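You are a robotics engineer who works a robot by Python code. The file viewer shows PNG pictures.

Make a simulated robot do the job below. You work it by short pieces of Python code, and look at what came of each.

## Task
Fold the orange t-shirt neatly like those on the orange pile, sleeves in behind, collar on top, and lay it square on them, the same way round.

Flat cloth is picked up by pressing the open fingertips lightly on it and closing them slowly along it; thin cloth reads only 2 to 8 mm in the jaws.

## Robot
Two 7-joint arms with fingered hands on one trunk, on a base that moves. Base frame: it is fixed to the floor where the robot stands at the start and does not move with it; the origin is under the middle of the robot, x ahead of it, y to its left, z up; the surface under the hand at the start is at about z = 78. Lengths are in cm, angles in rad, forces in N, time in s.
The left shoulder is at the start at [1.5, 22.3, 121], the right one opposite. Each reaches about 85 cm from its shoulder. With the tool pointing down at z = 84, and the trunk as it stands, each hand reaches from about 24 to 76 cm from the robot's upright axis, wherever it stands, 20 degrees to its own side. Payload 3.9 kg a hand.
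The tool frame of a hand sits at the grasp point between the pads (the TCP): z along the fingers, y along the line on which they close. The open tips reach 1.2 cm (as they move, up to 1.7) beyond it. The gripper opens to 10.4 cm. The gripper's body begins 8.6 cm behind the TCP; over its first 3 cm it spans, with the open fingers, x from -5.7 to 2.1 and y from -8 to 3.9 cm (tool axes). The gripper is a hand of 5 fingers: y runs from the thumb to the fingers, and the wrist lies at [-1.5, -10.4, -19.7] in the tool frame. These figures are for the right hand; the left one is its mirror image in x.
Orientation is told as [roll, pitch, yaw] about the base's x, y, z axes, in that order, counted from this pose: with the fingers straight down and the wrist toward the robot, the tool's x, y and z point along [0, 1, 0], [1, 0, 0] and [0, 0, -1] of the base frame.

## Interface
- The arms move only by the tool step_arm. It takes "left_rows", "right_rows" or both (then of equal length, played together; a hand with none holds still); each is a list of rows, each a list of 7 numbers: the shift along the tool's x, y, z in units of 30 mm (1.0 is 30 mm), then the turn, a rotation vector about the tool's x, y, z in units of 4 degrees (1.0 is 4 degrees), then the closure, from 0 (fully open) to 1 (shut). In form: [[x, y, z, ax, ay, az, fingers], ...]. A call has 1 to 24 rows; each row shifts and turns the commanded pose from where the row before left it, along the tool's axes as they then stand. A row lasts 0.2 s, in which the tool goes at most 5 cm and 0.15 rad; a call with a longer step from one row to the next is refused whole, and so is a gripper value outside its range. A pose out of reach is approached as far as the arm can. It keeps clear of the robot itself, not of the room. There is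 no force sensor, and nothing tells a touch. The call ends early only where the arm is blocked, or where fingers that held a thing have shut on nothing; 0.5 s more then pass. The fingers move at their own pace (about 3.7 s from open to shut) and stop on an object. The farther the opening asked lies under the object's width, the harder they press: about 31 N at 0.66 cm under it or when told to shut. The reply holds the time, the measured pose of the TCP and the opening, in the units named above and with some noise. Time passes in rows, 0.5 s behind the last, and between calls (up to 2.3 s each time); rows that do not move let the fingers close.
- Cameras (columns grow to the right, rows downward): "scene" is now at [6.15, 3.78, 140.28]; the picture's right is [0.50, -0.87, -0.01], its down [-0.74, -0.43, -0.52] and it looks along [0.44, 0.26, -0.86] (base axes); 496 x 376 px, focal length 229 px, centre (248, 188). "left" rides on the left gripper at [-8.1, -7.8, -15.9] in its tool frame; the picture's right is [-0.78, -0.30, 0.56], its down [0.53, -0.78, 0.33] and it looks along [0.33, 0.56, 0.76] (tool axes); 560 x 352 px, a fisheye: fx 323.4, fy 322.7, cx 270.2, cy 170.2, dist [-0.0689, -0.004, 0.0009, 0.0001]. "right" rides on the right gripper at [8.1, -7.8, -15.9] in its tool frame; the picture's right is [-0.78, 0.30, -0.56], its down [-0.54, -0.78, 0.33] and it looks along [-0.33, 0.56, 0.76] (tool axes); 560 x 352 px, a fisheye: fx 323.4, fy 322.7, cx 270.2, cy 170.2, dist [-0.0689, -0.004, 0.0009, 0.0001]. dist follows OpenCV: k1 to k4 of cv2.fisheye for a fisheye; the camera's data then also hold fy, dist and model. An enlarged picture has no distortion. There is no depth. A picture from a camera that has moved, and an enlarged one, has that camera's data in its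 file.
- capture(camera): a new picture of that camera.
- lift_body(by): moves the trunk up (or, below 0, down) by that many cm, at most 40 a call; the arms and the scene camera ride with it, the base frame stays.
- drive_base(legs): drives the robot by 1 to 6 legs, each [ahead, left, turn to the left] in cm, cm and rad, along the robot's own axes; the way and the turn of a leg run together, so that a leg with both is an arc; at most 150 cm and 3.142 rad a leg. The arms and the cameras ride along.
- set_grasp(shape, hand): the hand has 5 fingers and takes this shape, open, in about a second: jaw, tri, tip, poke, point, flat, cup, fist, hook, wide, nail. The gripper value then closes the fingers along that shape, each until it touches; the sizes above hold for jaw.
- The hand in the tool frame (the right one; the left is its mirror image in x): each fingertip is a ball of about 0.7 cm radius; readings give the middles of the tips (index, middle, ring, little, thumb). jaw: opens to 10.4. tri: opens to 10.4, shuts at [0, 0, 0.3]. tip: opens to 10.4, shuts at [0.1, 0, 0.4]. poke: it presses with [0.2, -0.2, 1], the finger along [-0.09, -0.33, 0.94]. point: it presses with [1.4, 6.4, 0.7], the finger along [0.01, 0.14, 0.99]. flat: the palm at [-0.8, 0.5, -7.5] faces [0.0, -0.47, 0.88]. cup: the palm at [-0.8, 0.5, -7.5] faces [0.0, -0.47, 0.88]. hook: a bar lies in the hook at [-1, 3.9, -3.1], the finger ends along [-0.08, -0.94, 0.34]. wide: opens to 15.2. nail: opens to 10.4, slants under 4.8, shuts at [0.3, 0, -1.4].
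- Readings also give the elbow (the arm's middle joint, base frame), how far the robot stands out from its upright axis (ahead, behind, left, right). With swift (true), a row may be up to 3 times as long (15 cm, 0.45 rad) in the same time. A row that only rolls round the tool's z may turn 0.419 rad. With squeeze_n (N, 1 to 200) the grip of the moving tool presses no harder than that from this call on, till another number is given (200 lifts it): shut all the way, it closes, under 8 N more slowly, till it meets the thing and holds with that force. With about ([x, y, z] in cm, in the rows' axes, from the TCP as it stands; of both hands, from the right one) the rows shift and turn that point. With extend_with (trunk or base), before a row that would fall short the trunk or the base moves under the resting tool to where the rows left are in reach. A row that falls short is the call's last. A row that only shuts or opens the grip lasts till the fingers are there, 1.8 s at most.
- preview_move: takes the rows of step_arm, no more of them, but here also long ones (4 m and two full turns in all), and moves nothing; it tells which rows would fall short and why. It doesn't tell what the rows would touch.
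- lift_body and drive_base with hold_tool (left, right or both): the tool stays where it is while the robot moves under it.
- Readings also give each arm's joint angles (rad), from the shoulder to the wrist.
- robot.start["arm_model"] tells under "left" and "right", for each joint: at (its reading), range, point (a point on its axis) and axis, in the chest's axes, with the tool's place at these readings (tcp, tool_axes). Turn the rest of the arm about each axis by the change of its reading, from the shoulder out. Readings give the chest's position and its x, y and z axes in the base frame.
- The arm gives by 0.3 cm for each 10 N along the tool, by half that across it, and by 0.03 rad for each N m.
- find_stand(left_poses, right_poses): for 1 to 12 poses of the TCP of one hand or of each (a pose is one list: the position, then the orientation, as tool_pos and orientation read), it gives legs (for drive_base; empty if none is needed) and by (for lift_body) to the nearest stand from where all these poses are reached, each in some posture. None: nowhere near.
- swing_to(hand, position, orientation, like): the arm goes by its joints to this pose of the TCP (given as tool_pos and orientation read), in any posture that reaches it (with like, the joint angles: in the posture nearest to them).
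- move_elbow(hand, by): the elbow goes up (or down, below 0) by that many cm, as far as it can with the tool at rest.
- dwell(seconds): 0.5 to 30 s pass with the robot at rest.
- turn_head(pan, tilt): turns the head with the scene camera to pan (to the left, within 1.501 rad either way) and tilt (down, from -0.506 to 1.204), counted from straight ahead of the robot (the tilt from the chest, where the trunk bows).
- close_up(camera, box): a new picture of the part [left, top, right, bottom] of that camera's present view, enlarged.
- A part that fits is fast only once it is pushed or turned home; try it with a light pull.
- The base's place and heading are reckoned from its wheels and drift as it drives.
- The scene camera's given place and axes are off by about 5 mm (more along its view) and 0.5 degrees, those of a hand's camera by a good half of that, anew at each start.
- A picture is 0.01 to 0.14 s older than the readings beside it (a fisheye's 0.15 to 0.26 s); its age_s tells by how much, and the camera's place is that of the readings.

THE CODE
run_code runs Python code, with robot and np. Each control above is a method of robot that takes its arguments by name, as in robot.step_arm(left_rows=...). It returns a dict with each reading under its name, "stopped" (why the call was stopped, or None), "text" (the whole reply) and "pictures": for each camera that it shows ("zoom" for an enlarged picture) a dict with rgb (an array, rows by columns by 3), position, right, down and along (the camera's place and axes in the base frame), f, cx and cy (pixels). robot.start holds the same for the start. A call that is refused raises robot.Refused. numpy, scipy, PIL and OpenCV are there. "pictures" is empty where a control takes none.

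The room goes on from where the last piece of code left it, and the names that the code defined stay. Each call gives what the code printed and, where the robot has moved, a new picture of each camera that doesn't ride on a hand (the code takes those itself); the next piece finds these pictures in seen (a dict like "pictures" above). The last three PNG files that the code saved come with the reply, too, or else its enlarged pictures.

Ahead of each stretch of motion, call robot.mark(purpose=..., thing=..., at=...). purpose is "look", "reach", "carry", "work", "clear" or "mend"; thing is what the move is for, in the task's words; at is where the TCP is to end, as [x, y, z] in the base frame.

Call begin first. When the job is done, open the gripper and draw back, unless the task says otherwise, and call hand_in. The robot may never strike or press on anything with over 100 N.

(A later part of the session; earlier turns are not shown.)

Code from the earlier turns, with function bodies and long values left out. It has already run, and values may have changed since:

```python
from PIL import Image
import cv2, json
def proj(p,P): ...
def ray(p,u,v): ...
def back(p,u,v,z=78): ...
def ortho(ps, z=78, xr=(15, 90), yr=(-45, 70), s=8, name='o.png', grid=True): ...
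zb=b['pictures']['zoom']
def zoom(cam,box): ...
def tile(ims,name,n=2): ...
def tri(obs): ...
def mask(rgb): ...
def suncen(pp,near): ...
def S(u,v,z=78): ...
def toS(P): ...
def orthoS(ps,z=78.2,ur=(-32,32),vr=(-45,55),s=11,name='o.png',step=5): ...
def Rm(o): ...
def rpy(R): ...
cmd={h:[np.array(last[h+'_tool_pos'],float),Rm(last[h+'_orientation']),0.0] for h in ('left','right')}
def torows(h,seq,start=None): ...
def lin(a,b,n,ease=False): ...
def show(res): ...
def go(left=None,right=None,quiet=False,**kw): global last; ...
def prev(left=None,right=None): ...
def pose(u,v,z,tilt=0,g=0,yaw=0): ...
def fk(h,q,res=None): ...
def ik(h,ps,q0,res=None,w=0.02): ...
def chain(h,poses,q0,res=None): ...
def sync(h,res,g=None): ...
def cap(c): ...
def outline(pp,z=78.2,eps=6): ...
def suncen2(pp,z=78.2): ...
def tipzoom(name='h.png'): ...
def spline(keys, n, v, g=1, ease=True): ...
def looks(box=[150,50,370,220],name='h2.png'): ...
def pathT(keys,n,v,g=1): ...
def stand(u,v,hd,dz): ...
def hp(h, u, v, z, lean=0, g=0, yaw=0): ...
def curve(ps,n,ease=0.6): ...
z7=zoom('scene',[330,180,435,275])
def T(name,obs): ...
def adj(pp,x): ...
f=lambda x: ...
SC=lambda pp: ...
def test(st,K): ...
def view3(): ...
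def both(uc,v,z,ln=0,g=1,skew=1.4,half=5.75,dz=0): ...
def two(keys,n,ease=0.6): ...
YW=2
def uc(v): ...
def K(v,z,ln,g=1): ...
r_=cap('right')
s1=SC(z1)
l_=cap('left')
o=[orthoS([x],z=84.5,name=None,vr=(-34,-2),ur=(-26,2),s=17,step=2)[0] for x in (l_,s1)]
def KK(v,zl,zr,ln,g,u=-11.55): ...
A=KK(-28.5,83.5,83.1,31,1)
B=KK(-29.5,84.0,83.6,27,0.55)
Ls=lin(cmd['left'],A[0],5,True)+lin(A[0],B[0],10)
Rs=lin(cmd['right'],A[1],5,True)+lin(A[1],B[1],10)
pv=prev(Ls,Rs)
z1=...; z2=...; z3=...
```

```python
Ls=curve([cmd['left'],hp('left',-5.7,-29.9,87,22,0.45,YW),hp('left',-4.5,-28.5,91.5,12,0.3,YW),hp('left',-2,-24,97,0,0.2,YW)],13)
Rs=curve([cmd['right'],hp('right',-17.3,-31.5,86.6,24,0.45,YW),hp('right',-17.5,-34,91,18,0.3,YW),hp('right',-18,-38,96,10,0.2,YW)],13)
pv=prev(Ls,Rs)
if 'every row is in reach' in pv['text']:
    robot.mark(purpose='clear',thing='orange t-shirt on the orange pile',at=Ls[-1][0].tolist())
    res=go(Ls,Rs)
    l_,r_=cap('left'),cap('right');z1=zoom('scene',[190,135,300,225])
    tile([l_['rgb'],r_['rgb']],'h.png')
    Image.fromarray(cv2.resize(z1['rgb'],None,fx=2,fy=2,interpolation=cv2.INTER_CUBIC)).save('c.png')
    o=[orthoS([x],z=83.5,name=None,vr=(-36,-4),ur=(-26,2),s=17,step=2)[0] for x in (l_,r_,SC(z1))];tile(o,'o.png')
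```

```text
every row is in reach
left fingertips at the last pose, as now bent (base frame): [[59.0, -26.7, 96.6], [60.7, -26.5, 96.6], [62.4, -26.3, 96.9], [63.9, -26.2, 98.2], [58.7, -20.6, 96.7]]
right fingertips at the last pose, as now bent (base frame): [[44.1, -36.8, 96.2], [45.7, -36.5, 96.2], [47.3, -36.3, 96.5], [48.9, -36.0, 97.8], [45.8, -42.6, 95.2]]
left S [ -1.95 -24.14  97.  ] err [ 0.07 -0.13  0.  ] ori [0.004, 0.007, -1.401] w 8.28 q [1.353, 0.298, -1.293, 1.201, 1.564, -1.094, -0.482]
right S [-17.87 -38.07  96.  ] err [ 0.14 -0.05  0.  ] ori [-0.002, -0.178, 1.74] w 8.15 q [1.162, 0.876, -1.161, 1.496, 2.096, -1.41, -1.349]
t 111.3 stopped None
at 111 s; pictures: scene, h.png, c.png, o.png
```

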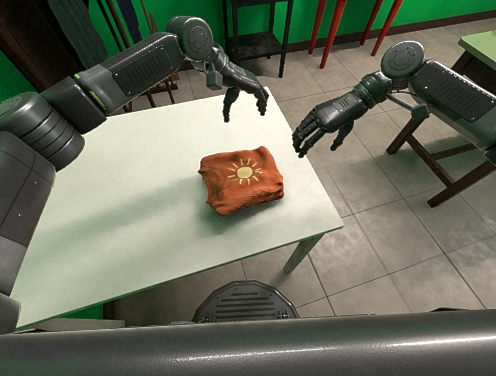

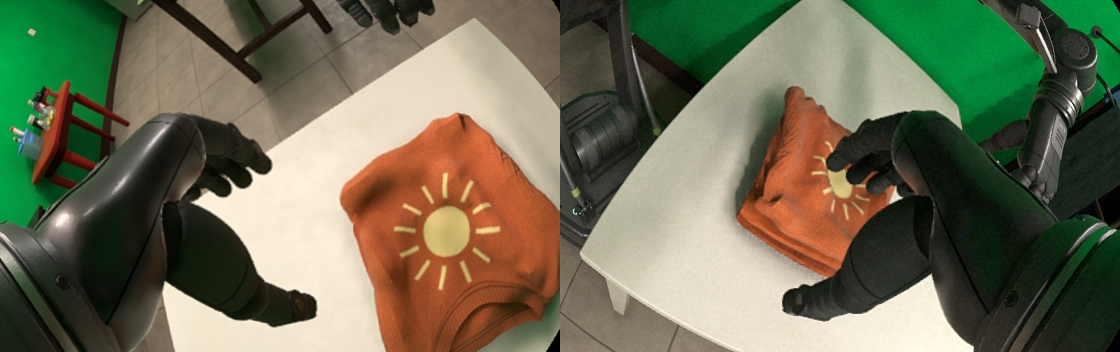

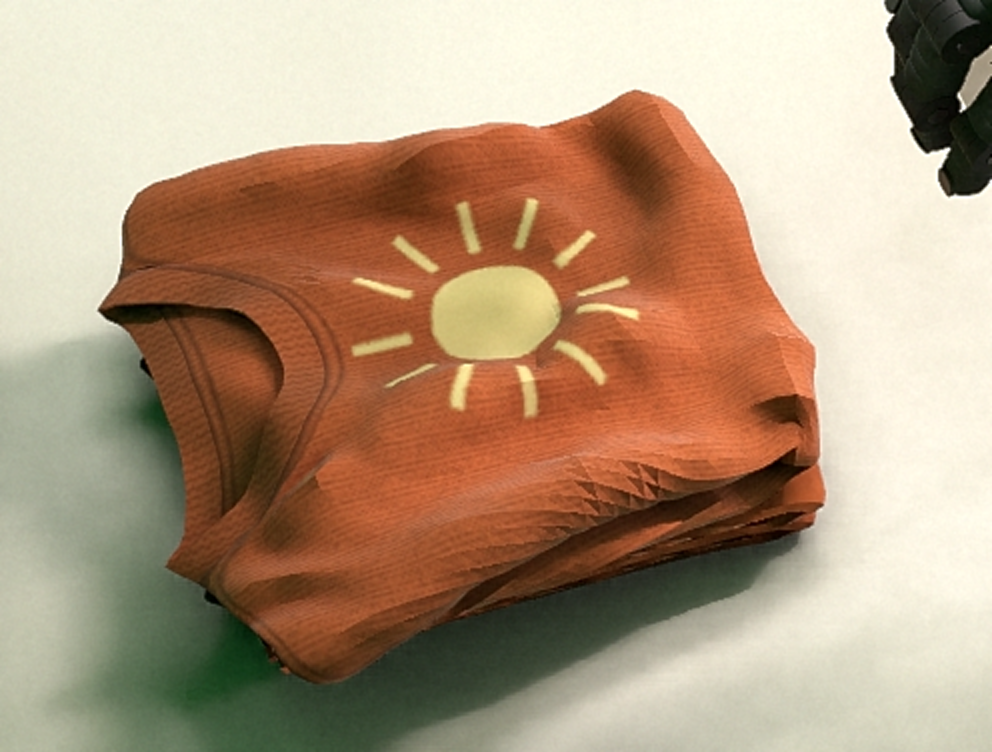

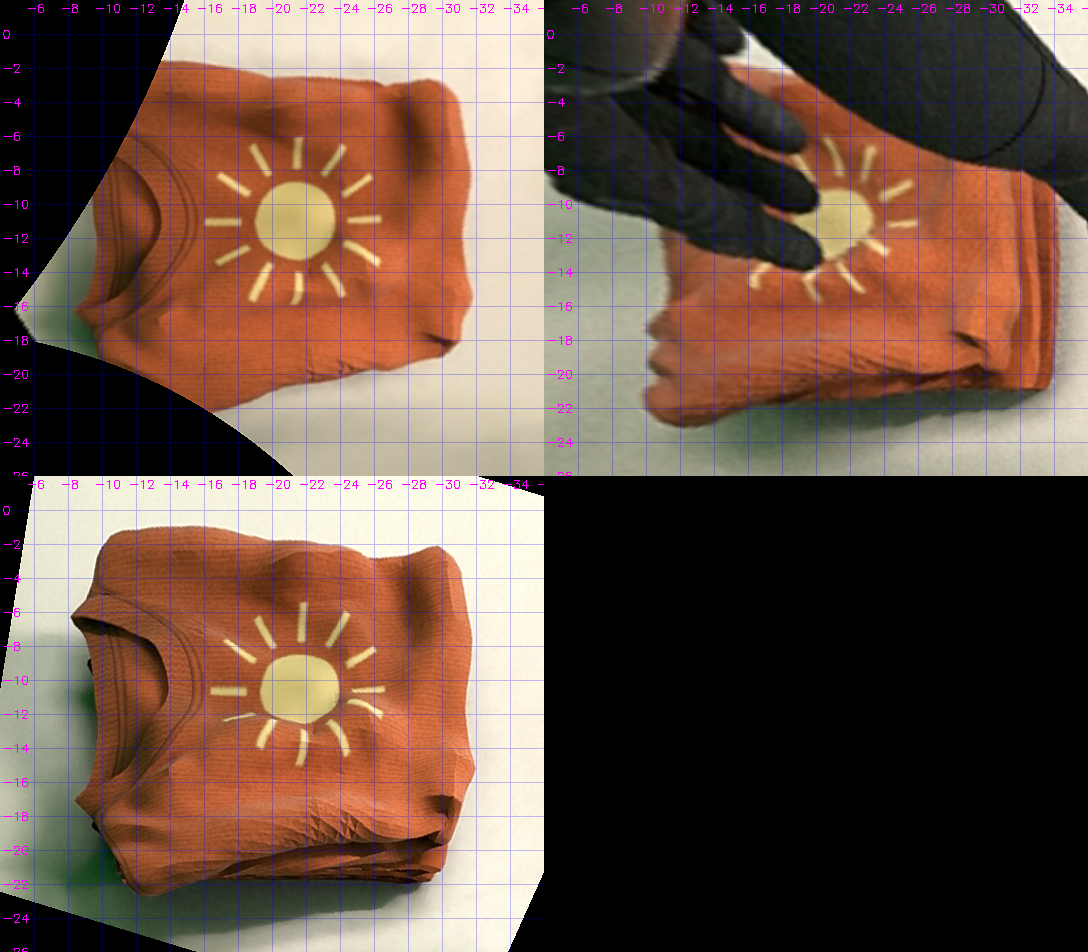

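```python
zr=zoom('right',[150,70,340,290]);zl=zoom('left',[320,100,560,352]);zs=zoom('scene',[195,180,290,222])
tile([zr['rgb'],zl['rgb']],'t.png')
Image.fromarray(cv2.resize(zs['rgb'],None,fx=2.2,fy=2.2,interpolation=cv2.INTER_CUBIC)).save('c.png')
s1=SC(z1)
# plane-sweep height map, left hand camera against scene camera
zs_=np.arange(80.5,88,0.25);best=[]
def hp_(im):
    g=cv2.cvtColor(im,cv2.COLOR_RGB2GRAY).astype(np.float32);g=np.log(g+10);return cv2.GaussianBlur(g,(0,0),1.2)-cv2.GaussianBlur(g,(0,0),8)
for z in zs_:
    A_=hp_(orthoS([zl],z=z,name=None,vr=(-34,-6),ur=(-24,0),s=16)[1]);B_=hp_(orthoS([s1],z=z,name=None,vr=(-34,-6),ur=(-24,0),s=16)[1])
    bl=lambda x:cv2.GaussianBlur(x,(0,0),14)
    best.append(bl(A_*B_)/np.sqrt(bl(A_*A_)*bl(B_*B_)+1e-9))
best=np.array(best);H=zs_[best.argmax(0)];C=best.max(0)
print('v   ',list(range(-10,-32,-3)))
for u in range(-3,-23,-2): print(u,['%.1f(%.1f)'%(H[int(-u*16),int((-6-v)*16)],C[int(-u*16),int((-6-v)*16)]) for v in range(-10,-32,-3)])
```

```text
v    [-10, -13, -16, -19, -22, -25, -28, -31]
-3 ['84.2(0.4)', '84.5(0.8)', '84.8(0.8)', '84.8(0.9)', '84.8(0.6)', '83.8(0.5)', '84.0(0.8)', '85.0(0.8)']
-5 ['86.2(0.5)', '84.2(0.6)', '85.2(0.5)', '84.5(0.7)', '84.5(0.3)', '84.0(0.5)', '84.0(0.8)', '86.8(0.4)']
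-7 ['83.5(0.5)', '81.5(0.4)', '84.8(0.4)', '84.5(0.7)', '83.8(0.4)', '83.8(0.8)', '84.5(0.8)', '82.5(0.6)']
-9 ['82.5(0.2)', '85.0(0.7)', '84.8(0.5)', '84.5(0.5)', '83.8(0.7)', '83.8(0.8)', '84.0(0.7)', '83.0(0.9)']
-11 ['82.0(0.4)', '85.2(0.7)', '84.0(0.6)', '84.2(0.5)', '84.2(0.7)', '84.0(0.5)', '84.0(0.7)', '82.8(0.8)']
-13 ['82.2(0.3)', '83.5(0.4)', '84.5(0.3)', '84.5(0.6)', '84.5(0.4)', '85.5(0.5)', '84.2(0.4)', '82.8(0.4)']
-15 ['83.2(0.7)', '84.0(0.4)', '85.0(0.4)', '85.0(0.7)', '83.5(0.3)', '85.8(0.5)', '84.2(0.4)', '83.5(0.3)']
-17 ['83.2(0.5)', '84.2(0.4)', '85.2(0.5)', '85.0(0.4)', '84.5(0.3)', '85.0(0.2)', '84.8(0.6)', '84.0(0.3)']
-19 ['83.5(0.4)', '84.8(0.6)', '81.2(0.3)', '83.8(0.3)', '83.8(0.5)', '83.5(0.5)', '83.0(0.3)', '84.2(0.3)']
-21 ['84.2(0.3)', '81.0(0.5)', '83.8(0.3)', '84.0(0.4)', '83.8(0.6)', '83.5(0.4)', '80.5(0.3)', '82.5(0.3)']
at 111 s; pictures: t.png, c.png
```

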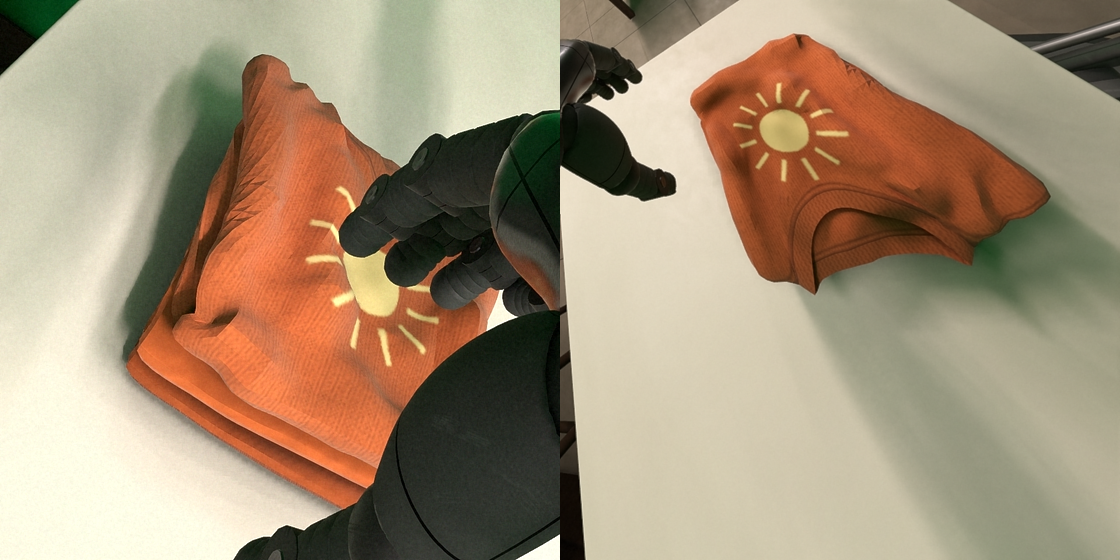

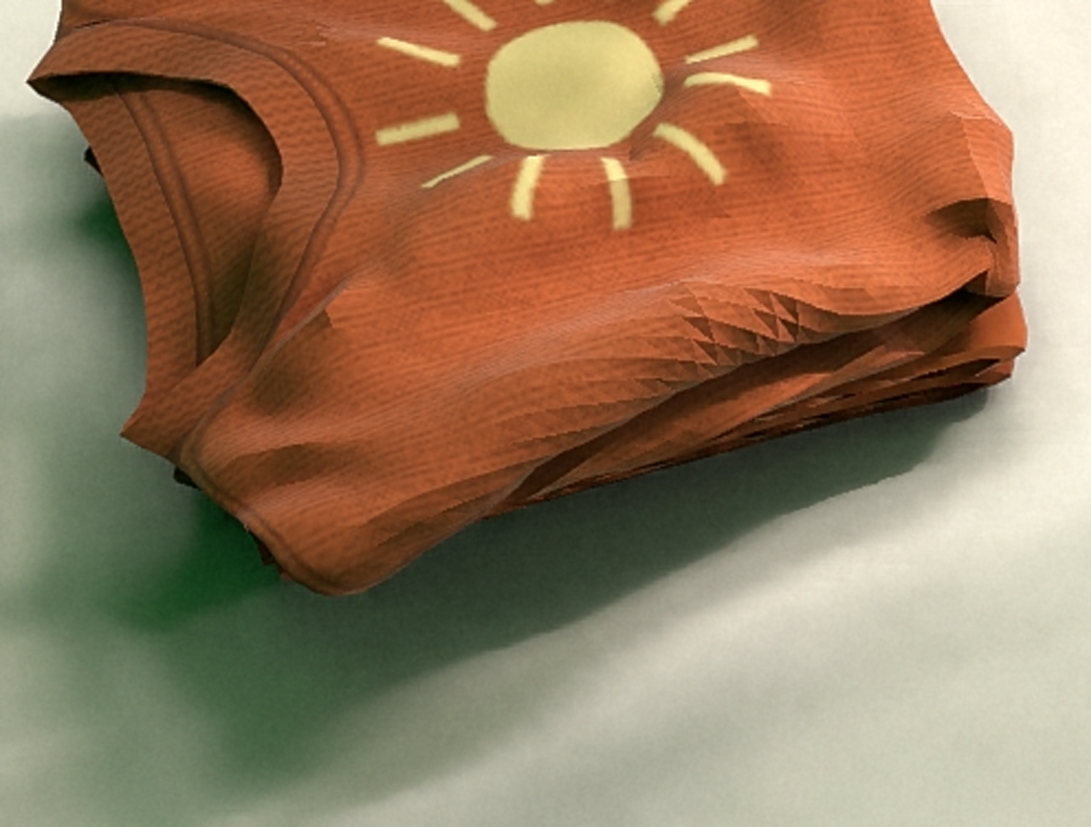

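```python
def sil(pp,z):
    _,O=orthoS([pp],z=z,name=None,vr=(-36,-4),ur=(-27,3),s=16);m=mask(O)
    m=cv2.morphologyEx(m,cv2.MORPH_CLOSE,np.ones((7,7)));cs,_=cv2.findContours(m,cv2.RETR_EXTERNAL,cv2.CHAIN_APPROX_NONE);c=max(cs,key=cv2.contourArea)
    M=np.zeros_like(m);cv2.drawContours(M,[c],-1,1,-1);return M,O
def rect(M):
    c=max(cv2.findContours(M,cv2.RETR_EXTERNAL,cv2.CHAIN_APPROX_NONE)[0],key=cv2.contourArea);(x,y),(w,h),a=cv2.minAreaRect(c);ys,xs=np.nonzero(M)
    return dict(centroid=(round(3-ys.mean()/16,1),round(-4-xs.mean()/16,1)),size=(round(w/16,1),round(h/16,1)),ang=round((a+45)%90-45,1),area=round(M.sum()/256))
Mp,_=sil(SC(z7),81.2);Ml,Ol=sil(zl,83.8);Ms,Os=sil(s1,83.8)
print('pile',rect(Mp));print('shirt (left cam)',rect(Ml));print('shirt (scene)',rect(Ms));print('IoU',(Mp&Ml).sum()/(Mp|Ml).sum())
for O in (Ol,Os): cv2.drawContours(O,cv2.findContours(Mp,cv2.RETR_EXTERNAL,cv2.CHAIN_APPROX_NONE)[0],-1,(0,0,255),1)
tile([Ol,Os],'o.png')
T('pile near right now',[(zr,138,350),(s1,412,252)])
```

```text
pile {'centroid': (np.float64(-11.5), np.float64(-20.3)), 'size': (18.4, 22.1), 'ang': -0.5, 'area': 373}
shirt (left cam) {'centroid': (np.float64(-11.6), np.float64(-19.7)), 'size': (21.0, 23.1), 'ang': -1.0, 'area': 398}
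shirt (scene) {'centroid': (np.float64(-11.8), np.float64(-20.2)), 'size': (21.4, 23.3), 'ang': -1.0, 'area': 423}
IoU 0.8861765323859186
pile near right now [-20.1 -30.9  80.8] [0.12, 0.12]
at 111 s; pictures: o.png
```

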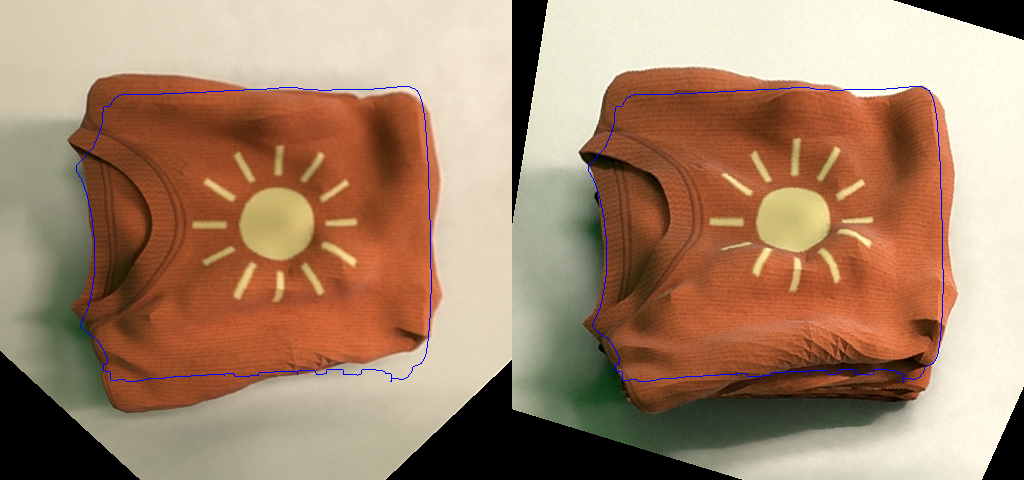

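```python
Ls=curve([cmd['left'],hp('left',-10,-2,102,0,0,YW+15)],11,1.0)
Rs=curve([cmd['right'],hp('right',-24,-43,101,10,0,YW-15)],11,1.0)
pv=prev(Ls,Rs)
if 'every row is in reach' in pv['text']:
    robot.mark(purpose='clear',thing='orange t-shirt on the orange pile',at=Ls[-1][0].tolist())
    res=go(Ls,Rs)
    zf=zoom('scene',[190,135,300,225]);zl2=cap('left');tile([zf['rgb'],zl2['rgb']],'t.png')
    print(rect(sil(SC(zf),83.8)[0]))
```

```text
every row is in reach
left fingertips at the last pose, as now bent (base frame): [[49.7, -7.7, 101.6], [51.2, -6.9, 101.6], [52.8, -6.3, 101.9], [54.2, -5.6, 103.5], [46.2, 1.5, 101.7]]
right fingertips at the last pose, as now bent (base frame): [[39.7, -40.6, 101.5], [41.4, -40.6, 101.5], [43.1, -40.8, 101.8], [44.6, -41.2, 103.4], [39.4, -50.3, 99.8]]
left S [ -9.95  -2.03 102.  ] err [ 0.05 -0.03  0.  ] ori [0.0, 0.0, -1.14] w 10.17 q [1.297, 1.061, -1.192, 2.023, 1.557, -1.098, -0.101]
right S [-23.91 -42.94 101.04] err [0.08 0.07 0.04] ori [0.0, -0.176, 1.48] w 10.29 q [1.124, 1.208, -1.066, 1.772, 2.166, -1.293, -1.157]
t 114.1 stopped None
{'centroid': (np.float64(-11.8), np.float64(-20.1)), 'size': (21.4, 23.3), 'ang': -1.0, 'area': 424}
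at 114 s; pictures: scene, t.png
```

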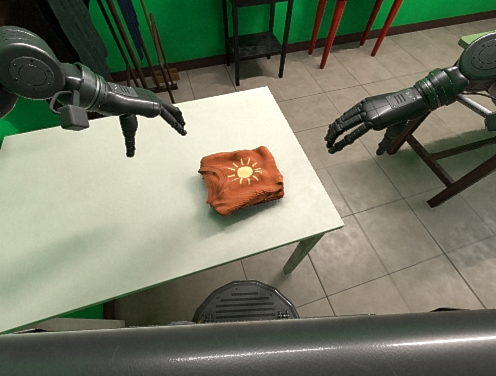

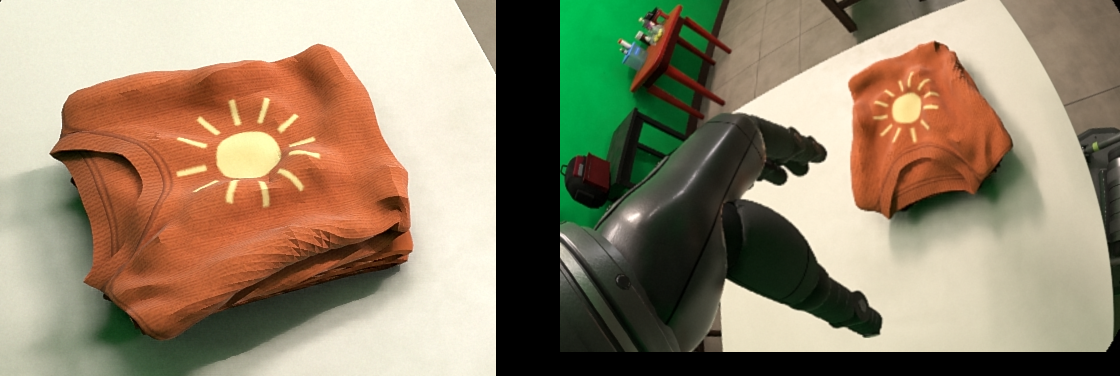

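Request:
hand_in()

```text
Handed in.
```

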